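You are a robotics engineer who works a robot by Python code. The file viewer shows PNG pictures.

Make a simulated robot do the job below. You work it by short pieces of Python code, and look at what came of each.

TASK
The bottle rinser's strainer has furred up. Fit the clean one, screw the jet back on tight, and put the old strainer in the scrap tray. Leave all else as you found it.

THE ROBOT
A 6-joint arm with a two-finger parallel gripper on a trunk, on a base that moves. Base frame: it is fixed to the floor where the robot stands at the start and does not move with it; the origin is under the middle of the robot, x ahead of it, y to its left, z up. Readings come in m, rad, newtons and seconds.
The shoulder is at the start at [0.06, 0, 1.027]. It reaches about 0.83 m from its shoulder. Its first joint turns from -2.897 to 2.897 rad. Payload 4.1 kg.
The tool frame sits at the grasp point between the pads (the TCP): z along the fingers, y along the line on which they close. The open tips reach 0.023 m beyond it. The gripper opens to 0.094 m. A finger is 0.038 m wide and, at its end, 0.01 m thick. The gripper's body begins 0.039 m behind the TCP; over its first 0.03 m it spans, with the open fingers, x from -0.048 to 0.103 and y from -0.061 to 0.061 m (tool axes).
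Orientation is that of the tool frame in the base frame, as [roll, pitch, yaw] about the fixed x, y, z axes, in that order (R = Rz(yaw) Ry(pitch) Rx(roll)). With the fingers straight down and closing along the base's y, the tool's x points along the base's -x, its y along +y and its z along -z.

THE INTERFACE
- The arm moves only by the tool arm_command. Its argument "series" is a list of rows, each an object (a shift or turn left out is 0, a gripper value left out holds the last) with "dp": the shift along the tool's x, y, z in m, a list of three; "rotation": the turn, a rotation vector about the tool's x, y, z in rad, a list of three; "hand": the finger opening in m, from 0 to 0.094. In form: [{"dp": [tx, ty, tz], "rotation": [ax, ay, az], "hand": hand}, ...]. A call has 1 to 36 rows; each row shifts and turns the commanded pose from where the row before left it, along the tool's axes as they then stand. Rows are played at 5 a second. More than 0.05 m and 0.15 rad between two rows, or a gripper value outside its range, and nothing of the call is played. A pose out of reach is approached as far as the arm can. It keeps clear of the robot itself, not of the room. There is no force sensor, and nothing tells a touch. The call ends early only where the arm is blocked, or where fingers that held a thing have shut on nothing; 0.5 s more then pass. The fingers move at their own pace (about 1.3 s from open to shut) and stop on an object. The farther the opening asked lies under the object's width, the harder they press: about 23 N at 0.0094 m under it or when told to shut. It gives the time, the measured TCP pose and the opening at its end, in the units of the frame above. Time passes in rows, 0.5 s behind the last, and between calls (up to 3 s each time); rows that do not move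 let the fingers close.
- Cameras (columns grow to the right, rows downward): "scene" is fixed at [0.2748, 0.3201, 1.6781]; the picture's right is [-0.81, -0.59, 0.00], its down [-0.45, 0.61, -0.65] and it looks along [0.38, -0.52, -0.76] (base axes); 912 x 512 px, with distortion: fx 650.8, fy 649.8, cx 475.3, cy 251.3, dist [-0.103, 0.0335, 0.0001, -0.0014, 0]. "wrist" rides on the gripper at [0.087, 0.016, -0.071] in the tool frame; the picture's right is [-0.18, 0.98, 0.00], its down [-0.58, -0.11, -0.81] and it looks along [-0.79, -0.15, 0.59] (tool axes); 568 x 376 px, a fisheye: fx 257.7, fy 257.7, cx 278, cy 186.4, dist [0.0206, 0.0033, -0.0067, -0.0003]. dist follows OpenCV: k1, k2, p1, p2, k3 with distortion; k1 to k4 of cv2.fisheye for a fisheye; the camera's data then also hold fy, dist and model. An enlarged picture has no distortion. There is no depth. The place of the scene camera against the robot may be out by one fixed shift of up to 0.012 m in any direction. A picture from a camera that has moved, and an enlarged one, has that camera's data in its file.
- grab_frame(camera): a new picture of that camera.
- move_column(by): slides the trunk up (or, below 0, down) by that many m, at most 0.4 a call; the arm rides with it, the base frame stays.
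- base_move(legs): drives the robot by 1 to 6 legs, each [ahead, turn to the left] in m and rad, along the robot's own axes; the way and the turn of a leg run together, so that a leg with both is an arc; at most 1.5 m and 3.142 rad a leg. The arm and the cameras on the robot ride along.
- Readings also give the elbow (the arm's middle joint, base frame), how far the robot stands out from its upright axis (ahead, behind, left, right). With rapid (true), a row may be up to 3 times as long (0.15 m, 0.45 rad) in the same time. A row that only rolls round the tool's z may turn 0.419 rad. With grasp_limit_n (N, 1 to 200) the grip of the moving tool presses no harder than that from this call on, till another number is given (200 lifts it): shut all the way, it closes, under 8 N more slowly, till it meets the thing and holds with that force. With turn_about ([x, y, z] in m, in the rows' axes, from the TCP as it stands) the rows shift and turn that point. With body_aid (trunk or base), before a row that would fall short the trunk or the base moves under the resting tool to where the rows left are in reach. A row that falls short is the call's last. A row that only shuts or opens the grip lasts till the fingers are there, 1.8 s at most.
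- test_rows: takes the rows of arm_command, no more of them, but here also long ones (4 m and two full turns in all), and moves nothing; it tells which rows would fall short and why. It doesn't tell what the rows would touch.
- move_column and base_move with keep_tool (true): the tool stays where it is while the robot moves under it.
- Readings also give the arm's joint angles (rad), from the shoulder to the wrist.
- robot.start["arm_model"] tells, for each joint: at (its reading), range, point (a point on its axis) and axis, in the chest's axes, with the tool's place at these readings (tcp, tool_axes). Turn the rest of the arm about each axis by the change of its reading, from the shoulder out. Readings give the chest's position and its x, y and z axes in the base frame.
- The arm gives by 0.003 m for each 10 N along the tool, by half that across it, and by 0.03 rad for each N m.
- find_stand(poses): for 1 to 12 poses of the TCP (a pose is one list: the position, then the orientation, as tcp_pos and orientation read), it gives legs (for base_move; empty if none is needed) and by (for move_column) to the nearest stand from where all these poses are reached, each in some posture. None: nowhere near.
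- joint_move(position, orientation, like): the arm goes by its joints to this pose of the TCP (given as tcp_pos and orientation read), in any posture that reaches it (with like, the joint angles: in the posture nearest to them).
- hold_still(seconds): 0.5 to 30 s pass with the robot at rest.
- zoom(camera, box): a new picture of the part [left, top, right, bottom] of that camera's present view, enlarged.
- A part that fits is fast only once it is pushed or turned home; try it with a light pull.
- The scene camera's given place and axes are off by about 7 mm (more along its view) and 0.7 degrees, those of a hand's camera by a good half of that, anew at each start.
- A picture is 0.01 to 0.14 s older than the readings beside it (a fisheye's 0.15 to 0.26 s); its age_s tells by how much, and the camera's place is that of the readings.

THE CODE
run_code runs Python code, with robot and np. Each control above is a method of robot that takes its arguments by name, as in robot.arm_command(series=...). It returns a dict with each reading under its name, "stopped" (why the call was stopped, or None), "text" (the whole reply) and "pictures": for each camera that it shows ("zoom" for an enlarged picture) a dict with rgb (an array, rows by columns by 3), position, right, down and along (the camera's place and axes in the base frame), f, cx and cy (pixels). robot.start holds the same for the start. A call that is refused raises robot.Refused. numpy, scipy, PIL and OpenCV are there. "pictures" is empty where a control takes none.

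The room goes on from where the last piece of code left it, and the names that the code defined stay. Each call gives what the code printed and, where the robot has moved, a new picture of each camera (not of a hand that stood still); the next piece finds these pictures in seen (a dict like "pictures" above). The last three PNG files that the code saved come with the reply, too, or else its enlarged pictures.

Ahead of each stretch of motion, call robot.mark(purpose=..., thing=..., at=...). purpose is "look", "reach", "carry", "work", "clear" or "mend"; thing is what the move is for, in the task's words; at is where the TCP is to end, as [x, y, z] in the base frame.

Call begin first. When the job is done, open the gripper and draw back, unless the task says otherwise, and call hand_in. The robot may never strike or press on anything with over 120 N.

Request:
begin()

```text
The code runs in /workdir/runs/start0.
t: 0.0
tcp_pos: [0.189, -0.3478, 1.1577]
orientation: [3.141, -0.001, 3.14]
opening: 0.0944
joint angles: [1.216, -0.009, 0.0, 1.7, 0.0, 1.45, -1.216]
elbow: [0.0692, -0.0281, 1.3391]
trunk travel left (down, up): [-0.457, 0.133]
robot x, y, heading: [0.0012, -0.0003, -0.001]
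stands out: [0.255, 0.255, 0.268, 0.41]
chest position: [-0.0002, -0.0005, 1.0267]
chest axes: [[1.0, 0.0, 0.0], [0.0, 1.0, 0.0], [0.0, 0.0, 1.0]]
at 0 s; pictures: scene, wrist
```

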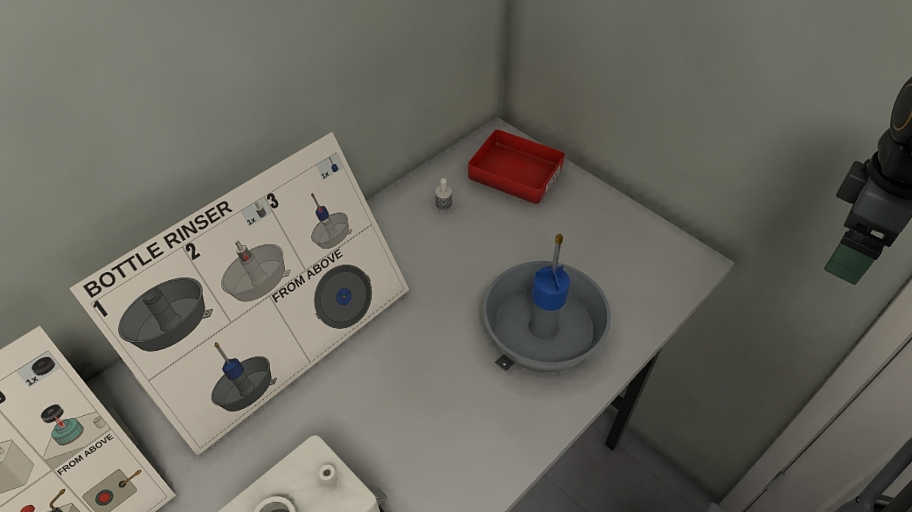

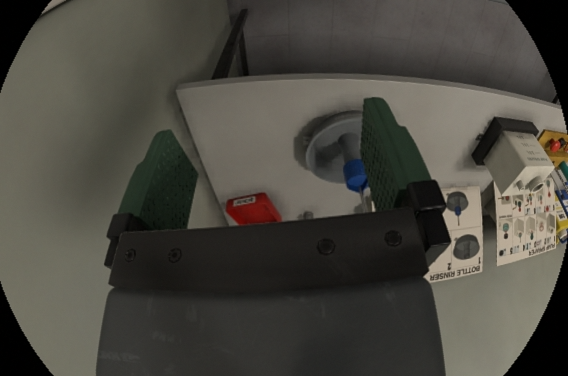

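```python
import pprint
s=robot.start
print({k:v for k,v in s.items() if k not in('pictures',)})
for k,p in s['pictures'].items():
    print(k,{a:b for a,b in p.items() if a!='rgb'})
z1=robot.zoom(camera='scene',box=[60,120,420,460])
z2=robot.zoom(camera='scene',box=[470,220,630,380])
z3=robot.zoom(camera='scene',box=[415,120,575,230])
```

```text
{'stopped': None, 'text': 't: 0.0\ntcp_pos: [0.189, -0.3478, 1.1577]\norientation: [3.141, -0.001, 3.14]\nopening: 0.0944\njoint angles: [1.216, -0.009, 0.0, 1.7, 0.0, 1.45, -1.216]\nelbow: [0.0692, -0.0281, 1.3391]\ntrunk travel left (down, up): [-0.457, 0.133]\nrobot x, y, heading: [0.0012, -0.0003, -0.001]\nstands out: [0.255, 0.255, 0.268, 0.41]\nchest position: [-0.0002, -0.0005, 1.0267]\nchest axes: [[1.0, 0.0, 0.0], [0.0, 1.0, 0.0], [0.0, 0.0, 1.0]]', 't': 0.0, 'tcp_pos': [0.189, -0.3478, 1.1577], 'orientation': [3.141, -0.001, 3.14], 'opening': 0.0944, 'joint angles': [1.216, -0.009, 0.0, 1.7, 0.0, 1.45, -1.216], 'elbow': [0.0692, -0.0281, 1.3391], 'trunk travel left (down, up)': [-0.457, 0.133], 'robot x, y, heading': [0.0012, -0.0003, -0.001], 'stands out': [0.255, 0.255, 0.268, 0.41], 'chest position': [-0.0002, -0.0005, 1.0267], 'chest axes': [[1.0, 0.0, 0.0], [0.0, 1.0, 0.0], [0.0, 0.0, 1.0]], 'arm_model': {'at': [1.2158, -0.0096, 0.0, 1.69995, 0.0, 1.45107, -1.2158], 'range': [[-2.86234, 2.86234], [-1.46608, 2.05949], [0.0, 0.0], [0.03491, 2.56563], [-2.86234, 2.86234], [-2.00713, 2.00713], [-3.00197, 3.00197]], 'point': [[0.06, 0.0, -0.1608], [0.06, 0.0, 0.0001], [0.0597, 0.0008, 0.0937], [0.0716, -0.0312, 0.3126], [0.1103, -0.1356, 0.3357], [0.1894, -0.3488, 0.3083], [0.1893, -0.3488, 0.2383]], 'axis': [[0.0, 0.0, -1.0], [0.9376, 0.3476, 0.0], [0.0, 0.0, 0.0], [0.9376, 0.3476, 0.0], [0.3451, -0.9309, -0.1194],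 [0.9376, 0.3476, -0.0001], [-0.0001, 0.0, -1.0]], 'slides': [False, False, False, False, False, False, False], 'tcp': [0.1893, -0.3488, 0.1313], 'tool_axes': [[-1.0, 0.0, 0.0001], [0.0, 1.0, 0.0], [-0.0001, 0.0, -1.0]]}}
scene {'position': array([0.2748, 0.3201, 1.6781]), 'right': array([-0.8081, -0.5891,  0.    ]), 'down': array([-0.4481,  0.6146, -0.6492]), 'along': array([ 0.3824, -0.5246, -0.7606]), 'f': 650.8, 'cx': 475.3, 'cy': 251.3, 'fy': 649.8, 'dist': array([-1.03e-01,  3.35e-02,  1.00e-04, -1.40e-03,  0.00e+00]), 'model': 'radial', 'age_s': 0.13}
wrist {'position': array([ 0.1034, -0.3326,  1.2293]), 'right': array([1.852e-01, 9.827e-01, 9.000e-04]), 'down': array([ 0.582 , -0.1104,  0.8057]), 'along': array([ 0.7918, -0.1488, -0.5923]), 'f': 257.7, 'cx': 278.0, 'cy': 186.4, 'fy': 257.7, 'dist': array([ 0.0206,  0.0033, -0.0067, -0.0003]), 'model': 'fisheye', 'age_s': 0.21}
at 0 s; pictures: 002_zoom.png, 003_zoom.png, 004_zoom.png
```

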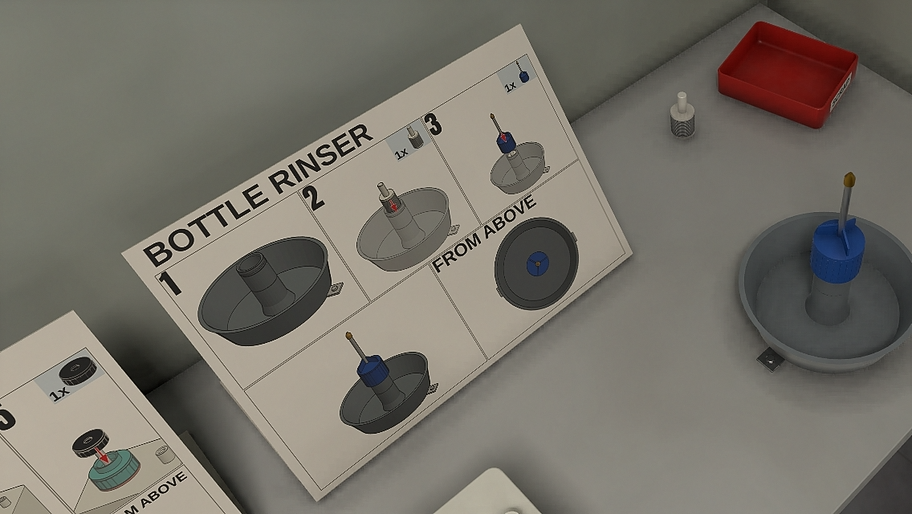

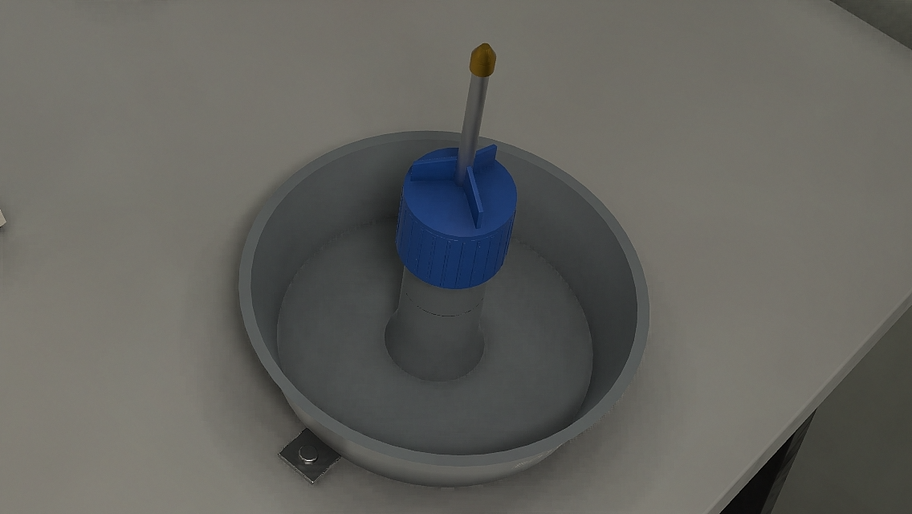

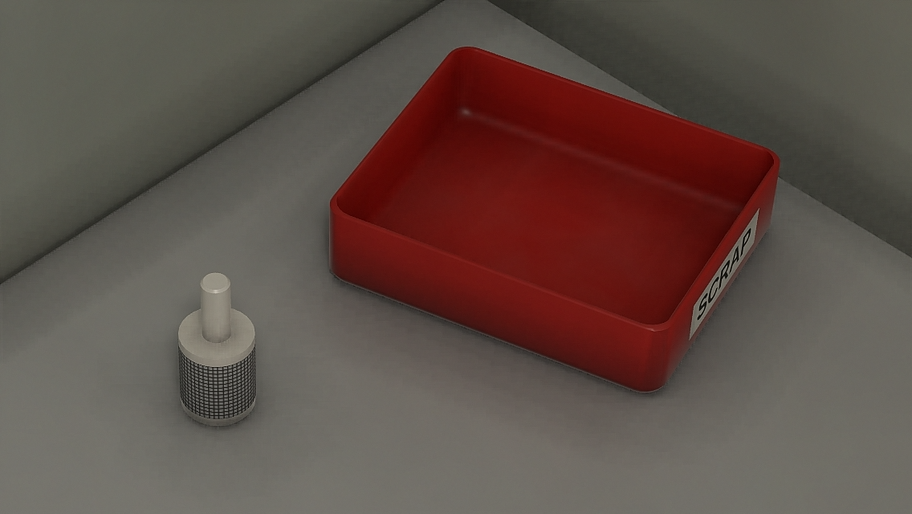

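```python
za=robot.zoom(camera='scene',box=[190,190,310,310])
zb=robot.zoom(camera='scene',box=[280,150,390,260])
zc=robot.zoom(camera='wrist',box=[200,90,420,240])
for z in (z1,z2,z3,zc):
    print({a:b for a,b in z['pictures']['zoom'].items() if a!='rgb'})
```

```text
{'position': array([0.2748, 0.3201, 1.6781]), 'right': array([-0.8081, -0.5891,  0.    ]), 'down': array([-0.4481,  0.6146, -0.6492]), 'along': array([ 0.3824, -0.5246, -0.7606]), 'f': 939.5, 'cx': 728.2, 'cy': 197.7, 'age_s': 0.13}
{'position': array([0.2748, 0.3201, 1.6781]), 'right': array([-0.8081, -0.5891,  0.    ]), 'down': array([-0.4481,  0.6146, -0.6492]), 'along': array([ 0.3824, -0.5246, -0.7606]), 'f': 2067.3, 'cx': 215.9, 'cy': 100.1, 'age_s': 0.13}
{'position': array([0.2748, 0.3201, 1.6781]), 'right': array([-0.8081, -0.5891,  0.    ]), 'down': array([-0.4481,  0.6146, -0.6492]), 'along': array([ 0.3824, -0.5246, -0.7606]), 'f': 3009.1, 'cx': 363.7, 'cy': 612.3, 'age_s': 0.13}
{'position': array([ 0.1034, -0.3326,  1.2293]), 'right': array([1.852e-01, 9.827e-01, 9.000e-04]), 'down': array([ 0.582 , -0.1104,  0.8057]), 'along': array([ 0.7918, -0.1488, -0.5923]), 'f': 586.5, 'cx': 191.4, 'cy': 343.1, 'age_s': 0.21}
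at 0 s; pictures: 005_zoom.png, 006_zoom.png, 007_zoom.png
```

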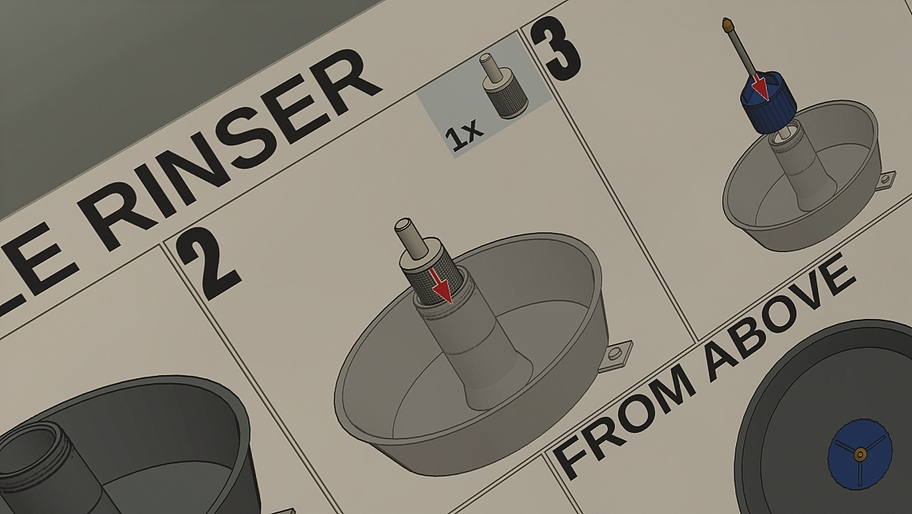

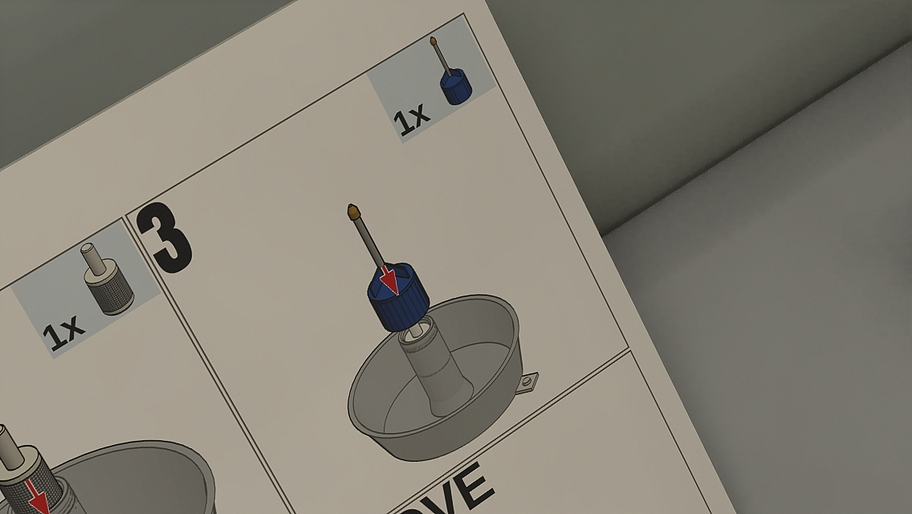

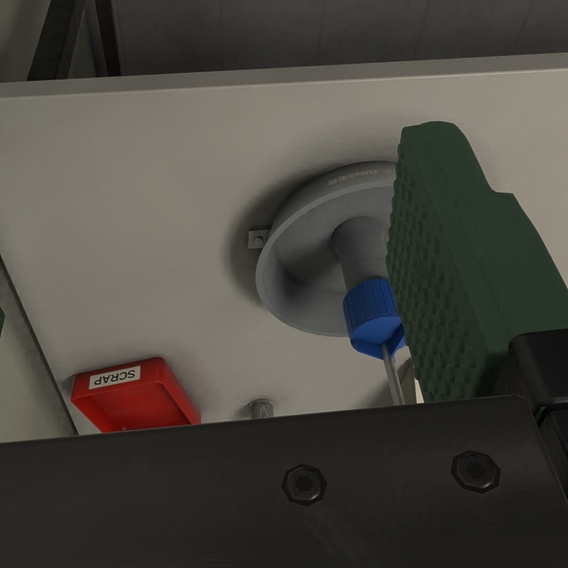

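```python
import cv2
from PIL import Image
from scipy.spatial.transform import Rotation as Rot
def ray(p,u,v):
    f=p['f'];fy=p.get('fy',f)
    K=np.array([[f,0,p['cx']],[0,fy,p['cy']],[0,0,1.]])
    pt=np.array([[[u,v]]],float)
    m=p.get('model')
    if m=='fisheye': x,y=cv2.fisheye.undistortPoints(pt,K,np.array(p['dist'],float)).ravel()
    elif m=='radial': x,y=cv2.undistortPoints(pt,K,np.array(p['dist'],float)).ravel()
    else: x,y=(u-p['cx'])/f,(v-p['cy'])/fy
    d=x*np.array(p['right'])+y*np.array(p['down'])+np.array(p['along'])
    return np.array(p['position'],float),d/np.linalg.norm(d)
def proj(p,P):
    P=np.atleast_2d(np.array(P,float))-np.array(p['position'])
    C=np.stack([P@np.array(p['right']),P@np.array(p['down']),P@np.array(p['along'])],1)
    f=p['f'];fy=p.get('fy',f)
    K=np.array([[f,0,p['cx']],[0,fy,p['cy']],[0,0,1.]])
    m=p.get('model')
    if m=='fisheye': return cv2.fisheye.projectPoints(C[None],np.zeros(3),np.zeros(3),K,np.array(p['dist'],float))[0].reshape(-1,2)
    if m=='radial': return cv2.projectPoints(C,np.zeros(3),np.zeros(3),K,np.array(p['dist'],float))[0].reshape(-1,2)
    return np.stack([f*C[:,0]/C[:,2]+p['cx'],fy*C[:,1]/C[:,2]+p['cy']],1)
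def tri(*rays):
    A=np.zeros((3,3));b=np.zeros(3)
    for o,d in rays:
        M=np.eye(3)-np.outer(d,d);A+=M;b+=M@o
    P=np.linalg.solve(A,b)
    return P,[round(float(np.linalg.norm(np.cross(P-o,d))),4) for o,d in rays]
def onz(r,z):
    o,d=r;return o+d*(z-o[2])/d[2]
np.set_printoptions(precision=4,suppress=True)
S0=s['pictures']['scene'];W0=s['pictures']['wrist']
Z2=z2['pictures']['zoom'];Z3=z3['pictures']['zoom'];ZC=zc['pictures']['zoom']
print('table corner',tri(ray(S0,734,263),ray(W0,177,89)))
print('post base',tri(ray(Z2,434,339),ray(ZC,360,243)))
print('cap top',tri(ray(Z2,461,191),ray(ZC,379,336)))
print('tray top corner',tri(ray(Z3,667,328),ray(ZC,161,380)))
print('tray top corner2',tri(ray(Z3,779,156),ray(ZC,71,398)))
zd=robot.zoom(camera='wrist',box=[150,60,230,140])
ze=robot.zoom(camera='scene',box=[660,220,810,305])
zf=robot.zoom(camera='wrist',box=[285,100,385,220])
```

```text
table corner (array([ 0.3374, -0.5962,  0.7488]), [0.0102, 0.0102])
post base (array([ 0.5429, -0.2365,  0.789 ]), [0.0089, 0.0089])
cap top (array([ 0.5407, -0.2406,  0.9096]), [0.008, 0.008])
tray top corner (array([ 0.7014, -0.4779,  0.8238]), [0.0106, 0.0106])
tray top corner2 (array([ 0.7201, -0.6011,  0.8231]), [0.0131, 0.0131])
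at 0 s; pictures: 008_zoom.png, 009_zoom.png, 010_zoom.png
```

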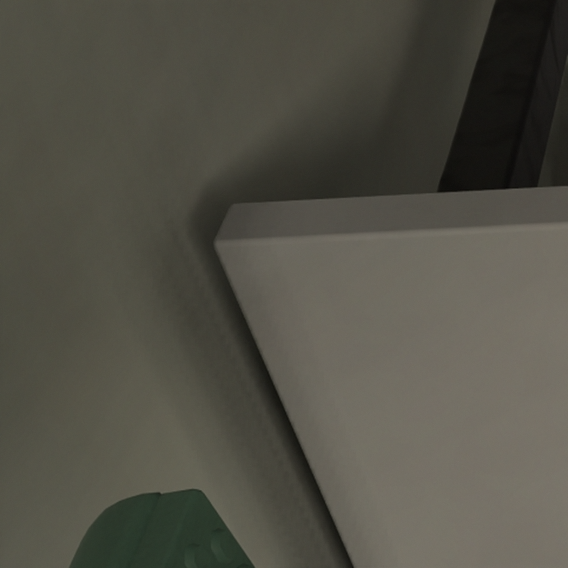

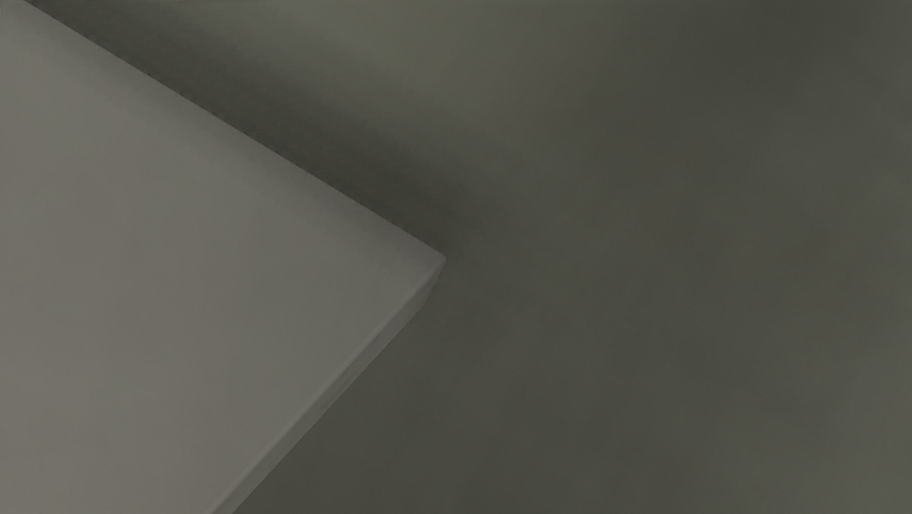

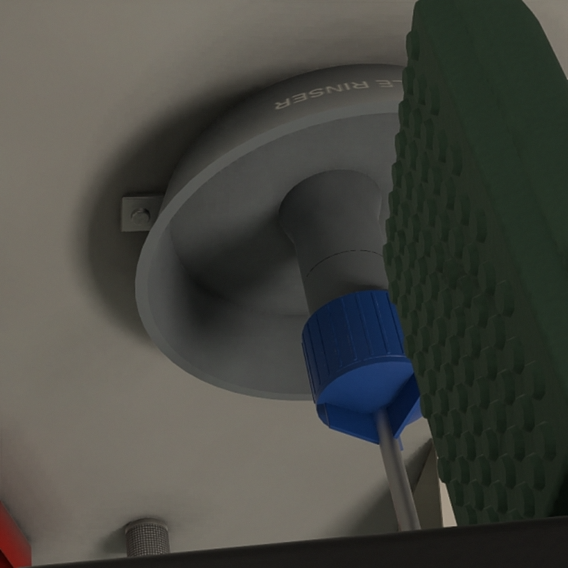

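```python
ZD=zd['pictures']['zoom'];ZE=ze['pictures']['zoom'];ZF=zf['pictures']['zoom']
print('table corner',tri(ray(ZE,446,259),ray(ZD,215,242)))
print('cap top',tri(ray(Z2,463,186),ray(ZF,379,409)))
print('strainer base',tri(ray(Z3,218,400),ray(ZF,146,533)))
zg=robot.zoom(camera='scene',box=[790,150,912,300]);ZG=zg['pictures']['zoom']
print(proj(ZG,[s['tcp_pos'],np.array(s['tcp_pos'])+[0,0.047,-0.023],np.array(s['tcp_pos'])+[0,-0.047,-0.023],np.array(s['tcp_pos'])+[0,0.057,-0.023]]))
zh=robot.zoom(camera='wrist',box=[90,60,470,330]);ZH=zh['pictures']['zoom']
print(proj(ZH,[s['tcp_pos'],np.array(s['tcp_pos'])+[0,0.047,-0.023],np.array(s['tcp_pos'])+[0,-0.047,-0.023]]))
```

```text
table corner (array([ 0.3374, -0.5977,  0.7502]), [0.012, 0.012])
cap top (array([ 0.5391, -0.2386,  0.9168]), [0.008, 0.008])
strainer base (array([ 0.8472, -0.3632,  0.7898]), [0.0113, 0.0113])
[[643.4037 245.4686]
 [574.1714 376.0967]
 [644.3692 211.9511]
 [566.1223 394.9181]]
[[281.2956 252.4663]
 [388.4549 198.1967]
 [184.8852 227.0821]]
at 0 s; pictures: 011_zoom.png, 012_zoom.png
```

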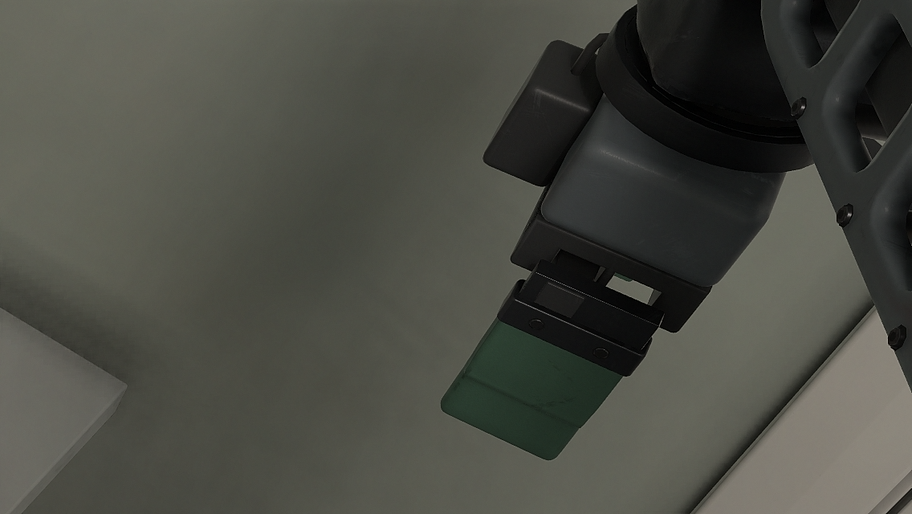

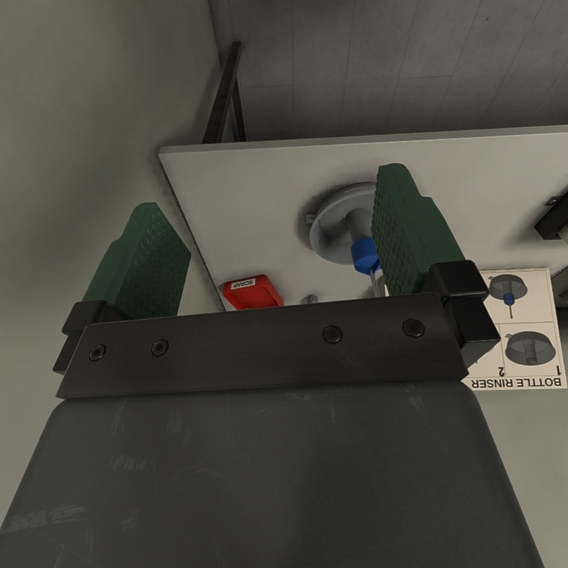

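```python
print({a:b for a,b in ZG.items() if a!='rgb'})
zi=robot.zoom(camera='wrist',box=[105,120,215,240]);ZI=zi['pictures']['zoom']
zj=robot.zoom(camera='wrist',box=[340,85,460,220]);ZJ=zj['pictures']['zoom']
zk=robot.zoom(camera='scene',box=[480,280,912,512]);ZK=zk['pictures']['zoom']
```

```text
{'position': array([0.2748, 0.3201, 1.6781]), 'right': array([-0.8081, -0.5891,  0.    ]), 'down': array([-0.4481,  0.6146, -0.6492]), 'along': array([ 0.3824, -0.5246, -0.7606]), 'f': 2122.0, 'cx': -733.2, 'cy': 347.2, 'age_s': 0.13}
at 0 s; pictures: 013_zoom.png, 014_zoom.png, 015_zoom.png
```

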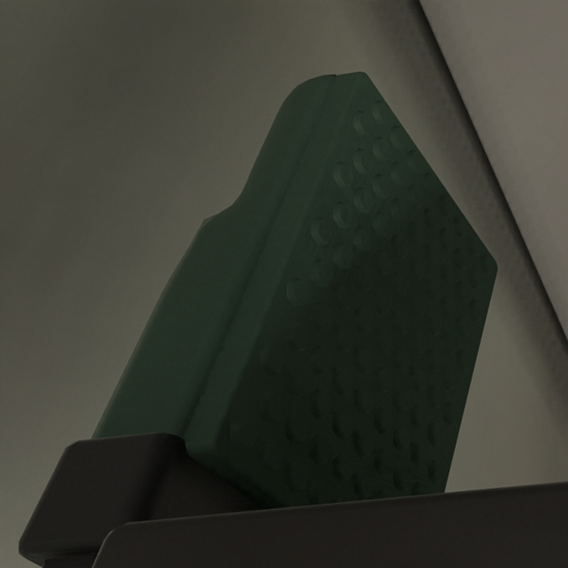

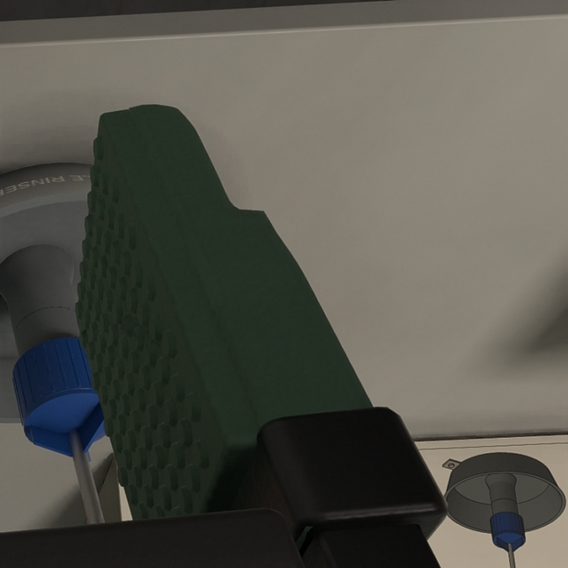

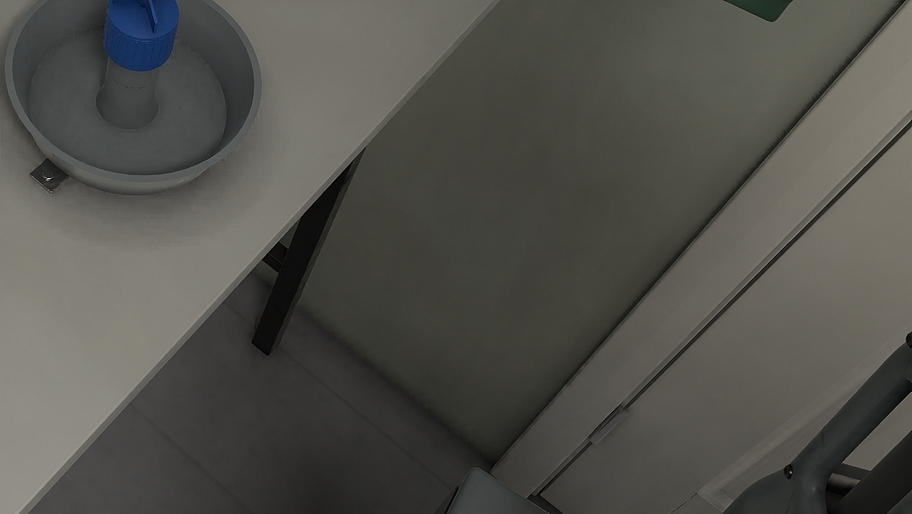

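```python
from scipy.optimize import least_squares
def Rof(o): return Rot.from_euler('xyz',o).as_matrix()
def camR(p):
    M=np.stack([p['right'],p['down'],p['along']],1);U,_,V=np.linalg.svd(M);return U@V
def corr(p,e):
    # e: shift (camera axes) and rotvec (camera axes)
    Rc=camR(p);q=dict(p);q['position']=np.array(p['position'])+Rc@e[:3]
    R2=Rc@Rot.from_rotvec(e[3:]).as_matrix();q['right'],q['down'],q['along']=R2.T;return q
T0=np.array(s['tcp_pos']);R0=Rof(s['orientation'])
tl=lambda v:T0+R0@np.array(v)
h=0.0472
print(proj(ZI,[tl([.019,-h,.023]),tl([-.019,-h,.023])]),'obs (364,71),(498,266)')
print(proj(ZJ,[tl([.019,h,.023]),tl([-.019,h,.023])]),'obs (100,113),(77,310)')
print(proj(ZG,[tl([-.019,h+.01,.023]),tl([.019,h+.01,.023])]),'obs (438,409),(553,464)')
print('leg foot',tri(ray(ZK,269,355),ray(ZH,237,41)), onz(ray(ZK,269,355),0),onz(ray(ZH,241,41),0))
for z in (.2,.3,.4,.5): print(onz(ray(ZK,474,467),z))
print('wall/floor',onz(ray(ZK,495,470),0),onz(ray(ZK,300,310),0))
```

```text
[[397.6737  49.9816]
 [532.1953 256.3444]] obs (364,71),(498,266)
[[153.4356  91.5577]
 [116.6854 310.7635]] obs (100,113),(77,310)
[[506.4447 369.1393]
 [626.3674 421.7362]] obs (438,409),(553,464)
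leg foot (array([ 0.4123, -0.5583, -0.1492]), [0.0072, 0.0072]) [ 0.3952 -0.4829  0.    ] [ 0.3874 -0.523   0.    ]
[ 0.1328 -0.4064  0.2   ]
[ 0.1424 -0.3573  0.3   ]
[ 0.152  -0.3081  0.4   ]
[ 0.1616 -0.259   0.5   ]
wall/floor [ 0.0905 -0.5169  0.    ] [ 0.3914 -0.5656  0.    ]
at 0 s; pictures: none, as the robot has not moved
```

```python
def ang(p,P,uv):
    o,d=ray(p,*uv);w=np.array(P)-o;w/=np.linalg.norm(w);return np.cross(d,w)
pts={'corner':([(ZE,(446,259))],[(ZD,(215,242))]),
 'captop':([(Z2,(463,186))],[(ZF,(379,407))]),
 'postbase':([(Z2,(434.5,340))],[(ZF,(336,211))]),
 'tr1':([(Z3,(667,328))],[(ZC,(161,380))]),
 'tr2':([(Z3,(779,156))],[(ZC,(71,398))]),
 'lab1':([(Z3,(693,305))],[(ZC,(140,378))]),
 'lab2':([(Z3,(760,207))],[(ZC,(89,389))]),
 'lab3':([(Z3,(689,341))],[(ZC,(140,365.5))]),
 'str':([(Z3,(218,400))],[(ZF,(146,530))]),
 'foot':([(ZK,(269,355))],[(ZH,(241,41))])}
names=list(pts)
X0=np.concatenate([np.zeros(12)]+[tri(*[ray(p,*uv) for l in pts[n] for p,uv in l])[0] for n in names])
def res(X):
    es,ew=X[:6],X[6:12];r=[es[:3]/0.009,es[3:]/0.009,ew[:3]/0.003,ew[3:]/0.005]
    P=dict(zip(names,X[12:].reshape(-1,3)))
    for n in names:
        for p,uv in pts[n][0]: r.append(ang(corr(p,es),P[n],uv)/0.001)
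        for p,uv in pts[n][1]: r.append(ang(corr(p,ew),P[n],uv)/0.002)
    for p,v,uv in [(ZI,[.019,-h,.023],(364,69)),(ZI,[-.019,-h,.023],(498,266)),(ZJ,[.019,h,.023],(100,111)),(ZJ,[-.019,h,.023],(79,310))]:
        r.append(ang(corr(p,ew),tl(v),uv)/0.008)
    for v,uv in [([-.019,h+.01,.023],(438,409)),([.019,h+.01,.023],(553,464))]:
        r.append(ang(corr(ZG,es),tl(v),uv)/0.002)
    r.append([(P['foot'][2])/0.003,(P['corner'][2]-P['str'][2])/0.002,*((P['captop']-P['postbase'])[:2]/0.001)])
    return np.concatenate(r)
sol=least_squares(res,X0);X=sol.x;es,ew=X[:6],X[6:12]
print(sol.cost,es,ew);sd=np.sqrt(np.diag(np.linalg.inv(sol.jac.T@sol.jac)))
for n,P,e in zip(names,X[12:].reshape(-1,3),sd[12:].reshape(-1,3)):print(n,P,e)
zt=X[14]
S0c=corr(S0,es)
for n,uv in dict(c=(734,262),front=(505,511),backc=(499,118),back2=(370,197),sheetR=(409,290),sheetL=(198,455),bolt=(504,363)).items(): print(n,onz(ray(S0c,*uv),zt))
print('wall/floor',onz(ray(corr(ZK,es),495,470),0),onz(ray(corr(ZK,es),300,310),0))
```

```text
10.615641788310102 [ 0.008  -0.0033 -0.0132  0.0084  0.0075 -0.0128] [ 0.0055 -0.0006 -0.002   0.0042 -0.0023  0.001 ]
corner [ 0.3177 -0.5731  0.8014] [0.0023 0.0031 0.0037]
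captop [ 0.5219 -0.2416  0.9334] [0.003  0.002  0.0024]
postbase [ 0.5222 -0.2406  0.8083] [0.003  0.0022 0.0031]
tr1 [ 0.683  -0.4758  0.8432] [0.0046 0.0031 0.0037]
tr2 [ 0.7034 -0.5977  0.8417] [0.0052 0.004  0.0042]
lab1 [ 0.6867 -0.5032  0.8339] [0.0047 0.0033 0.0039]
lab2 [ 0.6962 -0.5716  0.8353] [0.005  0.0038 0.0041]
lab3 [ 0.6866 -0.5036  0.8142] [0.0047 0.0033 0.004 ]
str [ 0.8297 -0.3652  0.8025] [0.0055 0.0034 0.0038]
foot [ 0.3803 -0.5183  0.0005] [0.0047 0.0051 0.003 ]
c [ 0.3194 -0.5729  0.8014]
front [0.4021 0.0442 0.8014]
backc [ 0.9025 -0.6556  0.8014]
back2 [ 0.9594 -0.2979  0.8014]
sheetR [ 0.7509 -0.1689  0.8014]
sheetL [0.8001 0.2461 0.8014]
bolt [ 0.5373 -0.1475  0.8014]
wall/floor [ 0.0709 -0.5564  0.    ] [ 0.3767 -0.6037  0.    ]
at 0 s; pictures: none, as the robot has not moved
```

```python
Z2c=corr(Z2,es);Z3c=corr(Z3,es);ZGc=corr(ZG,es)
A=np.array([0.522,-0.241])
def zon(p,uv,A):
    o,d=ray(p,*uv);t=((A-o[:2])@d[:2])/(d[:2]@d[:2]);P=o+t*d;return P
def wid(p,uv1,uv2,A):
    z=zon(p,((uv1[0]+uv2[0])/2,(uv1[1]+uv2[1])/2),A)[2]
    return round(z,4),round(np.linalg.norm(onz(ray(p,*uv1),z)-onz(ray(p,*uv2),z)),4)
print('tip',zon(Z2c,(485,44),A),'tipbase',wid(Z2c,(470,68),(495,70),A),'tube',wid(Z2c,(465,120),(482,122),A))
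print('cap top',wid(Z2c,(403,186),(518,197),A),'cap bot',wid(Z2c,(396,238),(509,249),A))
print('post',wid(Z2c,(401,288),(484,294),A))
def circ(p,uvs,z):
    P=np.array([onz(ray(p,*uv),z)[:2] for uv in uvs]);M=np.c_[2*P,np.ones(len(P))];c=np.linalg.lstsq(M,(P**2).sum(1),rcond=None)[0];return c[:2],np.sqrt(c[2]+c[:2]@c[:2])
for z in (.85,.86,.87): print('rim',z,circ(Z2c,[(239,285),(430,130),(649,310),(450,466),(290,180),(300,408),(600,410)],z))
B=onz(ray(Z3c,218,399),zt)[:2];print('B',B)
print('str top',wid(Z3c,(201,283),(231,283),B),'shoulder',wid(Z3c,(178,334),(255,334),B))
for uv in [(329,203),(462,43),(782,157),(667,331)]:print('tray',onz(ray(Z3c,*uv),0.842))
# gripper outline, in tool frame, at assumed y
def ony(p,uv,y):
    o,d=ray(p,*uv);o=R0.T@(o-T0);d=R0.T@d;return o+d*(y-o[1])/d[1]
for n,uv,y in [('plate tip',(511,260),.05),('plate tip2',(677,332),.05),('plate back',(533,220),.05),('box near',(484,160),.025),('box near',(484,160),.04),('box back',(530,88),.04),('box far',(555,40),-.04),('finger base',(499,318),.061),('finger base',(628,377),.061)]:print(n,ony(ZGc,uv,y))
```

```text
tip [ 0.522  -0.241   1.0327] tipbase (np.float64(1.0166), np.float64(0.0109)) tube (np.float64(0.9814), np.float64(0.0077))
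cap top (np.float64(0.9301), np.float64(0.054)) cap bot (np.float64(0.8897), np.float64(0.0547))
post (np.float64(0.8501), np.float64(0.0414))
rim 0.85 (array([ 0.524 , -0.2428]), np.float64(0.10189286876674937))
rim 0.86 (array([ 0.5209, -0.2361]), np.float64(0.10068027044349252))
rim 0.87 (array([ 0.5178, -0.2294]), np.float64(0.0994676721202387))
B [ 0.8304 -0.3667]
str top (np.float64(0.8668), np.float64(0.012)) shoulder (np.float64(0.8387), np.float64(0.0313))
tray [ 0.8396 -0.4557  0.842 ]
tray [ 0.8566 -0.5777  0.842 ]
tray [ 0.702  -0.5978  0.842 ]
tray [ 0.6832 -0.4764  0.842 ]
plate tip [-0.0257  0.05   -0.0417]
plate tip2 [ 0.0249  0.05   -0.0414]
plate back [-0.0268  0.05   -0.0594]
box near [-0.0469  0.025  -0.0547]
box near [-0.0475  0.04   -0.0658]
box back [-0.0471  0.04   -0.0967]
box far [-0.0449 -0.04   -0.0624]
finger base [-0.0201  0.061  -0.0274]
finger base [ 0.02    0.061  -0.0265]
at 0 s; pictures: none, as the robot has not moved
```

```python
am=s['arm_model'];q0=np.array(am['at']);rng=np.array(am['range']);PT=np.array(am['point']);AX=np.array(am['axis'])
def fk(q,full=False):
    R=np.eye(3);t=np.zeros(3);ps=[]
    for i in range(7):
        ps.append(R@PT[i]+t)
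        if i==2: continue
        Ri=Rot.from_rotvec(AX[i]/np.linalg.norm(AX[i])*(q[i]-q0[i])).as_matrix()
        t=t+R@(PT[i]-Ri@PT[i]);R=R@Ri
    out=(R@np.array(am['tcp'])+t,R@np.array(am['tool_axes']).T)
    return out+(ps,) if full else out
idx=[0,1,3,4,5,6]
def Rz(a): return Rot.from_euler('z',a).as_matrix()
def ik(P,R,q,base):
    c,hd=base;P=Rz(-hd)@(np.array(P)-c);R=Rz(-hd)@R
    def f(x):
        qq=np.zeros(7);qq[idx]=x;p,r=fk(qq);return np.r_[p-P,0.2*Rot.from_matrix(r@R.T).as_rotvec()]
    so=least_squares(f,np.array(q)[idx]);qq=np.zeros(7);qq[idx]=so.x
    return qq,np.linalg.norm(so.fun),min((qq-rng[:,0])[idx].min(),(rng[:,1]-qq)[idx].min())
Rdown=np.diag([-1.,1,-1])
def Rt(head,th): # fingers lean th from straight down toward heading head (deg)
    return Rz(np.radians(head))@Rot.from_euler('y',-np.radians(th)).as_matrix()@Rdown
def pose(Axy,z,head,th,off):
    a=np.radians(head);return np.array([Axy[0]-off*np.cos(a),Axy[1]-off*np.sin(a),z]),Rt(head,th)
print(Rt(0,50))
for cz in (1.027,1.13):
  base=(np.array([0.10,-0.125,cz]),np.radians(-51))
  sh=base[0][:2]+0.06*np.array([np.cos(base[1]),np.sin(base[1])]);rad=np.degrees(np.arctan2(*(A-sh)[::-1]));print('chest',cz,sh,rad,np.linalg.norm(A-sh))
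  for sg in (1,-1):
    q=np.array([-.7,0,0,2.3,0,-.4,0])
    for psi in range(0,181,15):
        q,e,m=ik(*pose(A,.92,rad+sg*psi,50,.008),q,base)
        if psi%30==0:print(sg*psi,q.round(2),round(e,4),round(m,2))
  for nm,P,z,hd,th in [('str',B,.865,-16,35),('tray',(.75,-.515),.875,-30,30)]:
    print(nm,ik(*pose(P,z,hd,th,0),np.array([-.5,1,0,.8,0,.6,0]),base))
print(proj(S0c,[[.255,-.268,.3],[.255,-.268,.1],[.255,0,.3]]))
```

```text
[[-0.6428  0.      0.766 ]
 [ 0.      1.      0.    ]
 [-0.766   0.     -0.6428]]
chest 1.027 [ 0.1378 -0.1716] -10.23399920209467 0.39045274184433026
0 [-0.71  0.15  0.    2.59  0.   -0.47 -0.  ] 0.0 -0.03
30 [-0.45  0.21  0.    2.5  -1.18 -0.63  0.53] 0.0 0.07
60 [-0.34  0.35  0.    2.26 -1.85 -0.91  0.68] 0.0 0.3
90 [-0.36  0.51  0.    1.98 -2.26 -1.21  0.65] 0.0 0.58
120 [-0.45  0.66  0.    1.72 -2.57 -1.48  0.51] 0.0 0.3
150 [-0.57  0.76  0.    1.52 -2.85 -1.68  0.29] 0.0 0.01
180 [-0.71  0.8   0.    1.45 -3.14 -1.76 -0.  ] 0.0 -0.28
0 [-0.71  0.15  0.    2.59  0.   -0.47 -0.  ] 0.0 -0.03
-30 [-0.97  0.21  0.    2.5   1.18 -0.63 -0.53] 0.0 0.07
-60 [-1.08  0.35  0.    2.26  1.86 -0.91 -0.68] 0.0 0.3
-90 [-1.06  0.51  0.    1.98  2.26 -1.21 -0.65] 0.0 0.58
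-120 [-0.97  0.66  0.    1.72  2.57 -1.48 -0.51] 0.0 0.3
-150 [-0.85  0.76  0.    1.52  2.85 -1.68 -0.29] 0.0 0.01
-180 [-0.71  0.8   0.    1.45  3.14 -1.76 -0.  ] 0.0 -0.28
str (array([-0.6164,  1.1424,  0.    ,  0.8778, -0.0064,  0.5103,  0.0101]), np.float64(4.025958080222701e-09), np.float64(0.8429284128694549))
tray (array([-0.3808,  1.0893,  0.    ,  0.9228, -0.0124,  0.6058,  0.0226]), np.float64(2.0621080090660267e-09), np.float64(0.8878420161876935))
chest 1.13 [ 0.1378 -0.1716] -10.23399920209467 0.39045274184433026
0 [-0.71  0.59  0.    2.53  0.   -0.85 -0.  ] 0.0 0.03
30 [-0.45  0.61  0.    2.44 -0.85 -0.81  0.09] 0.0 0.13
60 [-0.34  0.68  0.    2.22 -1.63 -0.86  0.33] 0.0 0.35
90 [-0.36  0.78  0.    1.94 -2.18 -1.07  0.45] 0.0 0.62
120 [-0.45  0.89  0.    1.68 -2.55 -1.32  0.41] 0.0 0.31
150 [-0.57  0.98  0.    1.48 -2.85 -1.52  0.24] 0.0 0.01
180 [-0.71  1.02  0.    1.4  -3.14 -1.59 -0.  ] 0.0 -0.28
0 [-0.71  0.59  0.    2.53  0.   -0.85 -0.  ] 0.0 0.03
-30 [-0.97  0.61  0.    2.44  0.85 -0.81 -0.09] 0.0 0.13
-60 [-1.08  0.68  0.    2.22  1.63 -0.86 -0.33] 0.0 0.35
-90 [-1.06  0.78  0.    1.94  2.18 -1.07 -0.45] 0.0 0.63
-120 [-0.97  0.89  0.    1.68  2.55 -1.32 -0.41] 0.0 0.31
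-150 [-0.85  0.98  0.    1.48  2.85 -1.52 -0.24] 0.0 0.01
-180 [-0.71  1.02  0.    1.4   3.14 -1.59 -0.  ] 0.0 -0.28
str (array([-0.6164,  1.3682,  0.    ,  0.7596, -0.008 ,  0.4028,  0.0119]), np.float64(2.6131946185764045e-10), np.float64(0.691320687445675))
tray (array([-0.3808,  1.2971,  0.    ,  0.8434, -0.0154,  0.4774,  0.0261]), np.float64(1.768215090894485e-11), np.float64(0.7624172655260923))
[[632.6885 513.3424]
 [615.4032 541.5722]
 [566.9702 624.0169]]
at 0 s; pictures: none, as the robot has not moved
```

```python
robot.mark(purpose='reach',thing='jet',at=[0.189,-0.348,1.158])
r=robot.base_move(legs=[[0,-0.93],[0.145,0]],keep_tool=True)
print(r['text'])
```

```text
t: 11.2
tcp_pos: [0.1906, -0.35, 1.1575]
orientation: [3.142, 0.0, 3.139]
opening: 0.0944
joint angles: [0.284, -0.583, 0.0, 2.18, 0.0, 1.545, -1.216]
elbow: [0.0727, -0.0306, 1.3067]
trunk travel left (down, up): [-0.457, 0.133]
robot x, y, heading: [0.0869, -0.1141, -0.935]
stands out: [0.31, 0.262, 0.268, 0.268]
chest position: [0.0868, -0.1167, 1.0263]
chest axes: [[0.5935, -0.8048, -0.0006], [0.8048, 0.5935, -0.0001], [0.0004, -0.0004, 1.0]]
at 11 s; pictures: scene, wrist
```

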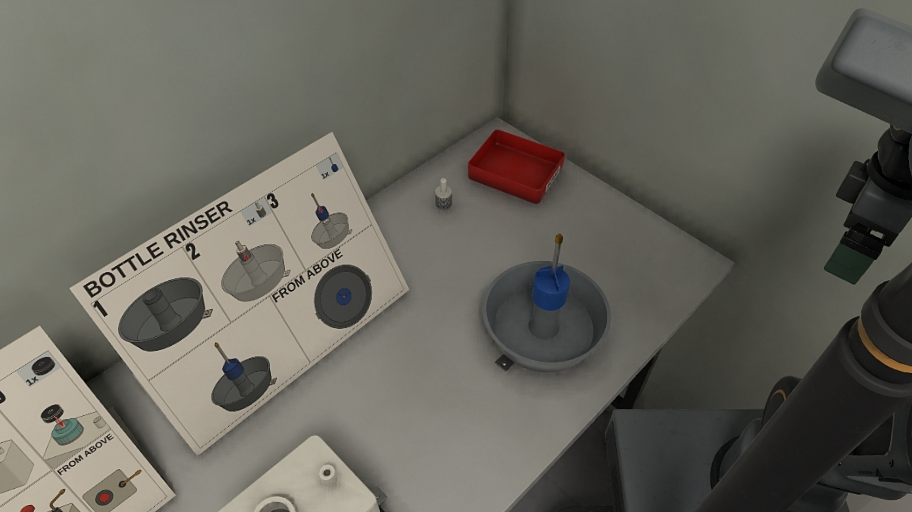

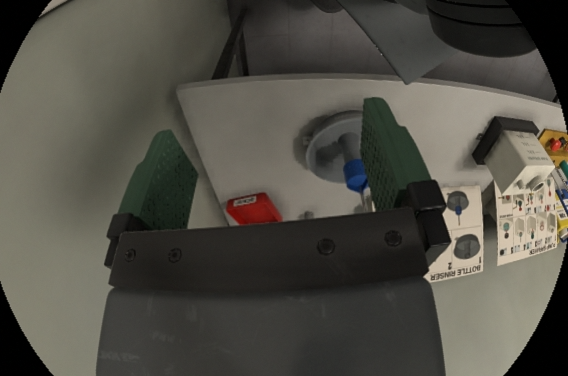

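```python
from scipy.spatial.transform import Slerp
print('platform corner',tri(ray(corr(seen['scene'],es),613,410),ray(corr(seen['wrist'],ew),407,83)))
last=r
cmd=[np.array(r['tcp_pos']),Rof(r['orientation'])]
def rows_from(poses,start=None):
    P,R=start or cmd;out=[]
    for ps in poses:
        P2,R2=ps[0],ps[1]
        row={'dp':(R.T@(P2-P)).tolist(),'rotation':Rot.from_matrix(R.T@R2).as_rotvec().tolist()}
        if len(ps)>2 and ps[2] is not None: row['hand']=float(ps[2])
        out.append(row);P,R=P2,R2
    return out
from scipy.interpolate import PchipInterpolator
def path(keys,dmax=0.04,amax=0.13,ease=True):
    # keys: rows of [x,y,z,head,th,off]; smooth path through them
    K=np.array(keys,float);PP=[pose(k[:2],*k[2:]) for k in K]
    def dist(a,b): return max(np.linalg.norm(a[0]-b[0])/dmax,Rot.from_matrix(a[1].T@b[1]).magnitude()/amax)
    u=np.r_[0,np.cumsum([max(dist(PP[i],PP[i+1]),abs(np.radians(K[i+1,3]-K[i,3]))/amax,1e-3) for i in range(len(K)-1)])]
    f=PchipInterpolator(u,K);uu=np.linspace(0,u[-1],400);D=[pose(k[:2],*k[2:]) for k in f(uu)]
    L=np.r_[0,np.cumsum([dist(D[i],D[i+1]) for i in range(399)])]
    n=int(np.ceil(L[-1]+(1.0 if ease else 0)));w=np.ones(n)
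    if ease and n>2: w[0]=w[-1]=0.5
    t=np.cumsum(w)/w.sum()*L[-1]
    return [pose(k[:2],*k[2:]) for k in f(np.interp(t,L,uu))]
base=(np.array(r['chest position']),-0.935)
sh=base[0][:2]+0.06*np.array([np.cos(base[1]),np.sin(base[1])]);rad=np.degrees(np.arctan2(*(A-sh)[::-1]));print(sh,rad,np.linalg.norm(A-sh))
k0=[*r['tcp_pos'],0,0,0]
p1=path([k0,[*A,1.04,-35,40,.16],[*A,.96,-65,50,.09]])
q=np.array(r['joint angles'])
for P,R in p1:
    q,e,m=ik(P,R,q,base);print(P,q.round(2),round(e,4),round(m,2))
print(robot.test_rows(series=rows_from(p1))['text'])
```

```text
platform corner (array([ 0.3498, -0.1471,  0.8536]), [0.0025, 0.0025])
[ 0.1224 -0.165 ] -10.772579093705646 0.40673892935385814
[ 0.203  -0.3389  1.1514] [ 0.25 -0.61  0.    2.22  0.05  1.52 -1.16] 0.0 0.35
[ 0.2292 -0.315   1.139 ] [ 0.15 -0.69  0.    2.3   0.14  1.45 -1.01] 0.0 0.27
[ 0.2552 -0.2906  1.1269] [-0.   -0.76  0.    2.38  0.19  1.35 -0.82] 0.0 0.19
[ 0.2809 -0.2659  1.1148] [-0.21 -0.82  0.    2.45  0.18  1.22 -0.57] 0.0 0.11
[ 0.3061 -0.2409  1.1023] [-0.47 -0.85  0.    2.51  0.09  1.07 -0.23] 0.0 0.05
[ 0.3308 -0.2157  1.0891] [-0.76 -0.83  0.    2.56 -0.09  0.93  0.19] 0.0 0.0
[ 0.3548 -0.1907  1.0744] [-1.02 -0.76  0.    2.6  -0.35  0.83  0.68] 0.0 -0.03
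[ 0.3767 -0.1667  1.0575] [-1.23 -0.63  0.    2.61 -0.64  0.8   1.18] 0.0 -0.04
[ 0.3913 -0.1488  1.0394] [-1.37 -0.48  0.    2.6  -0.86  0.83  1.59] 0.0 -0.04
[ 0.4059 -0.1383  1.0213] [-1.44 -0.32  0.    2.57 -0.99  0.88  1.89] 0.0 -0.01
[ 0.4267 -0.135   1.0036] [-1.45 -0.15  0.    2.51 -1.07  0.92  2.1 ] 0.0 0.06
[ 0.45   -0.1392  0.9861] [-1.42  0.01  0.    2.43 -1.11  0.96  2.24] 0.0 0.14
[ 0.4732 -0.1509  0.9687] [-1.37  0.15  0.    2.34 -1.13  0.99  2.33] 0.0 0.23
[ 0.484  -0.1594  0.96  ] [-1.33  0.21  0.    2.29 -1.13  1.01  2.37] 0.0 0.27
would fall short: row 2, 3, 4, 5, 6, 7, 8, 9, 10, 11, 12, 13, 14 (row 2: the arm would meet the robot's body; short by 0.037 m and 0.122 rad; another posture of the arm reaches the last pose; with body_aid the robot looks for a place from which the rows are in reach)
at 11 s; pictures: scene, wrist
```

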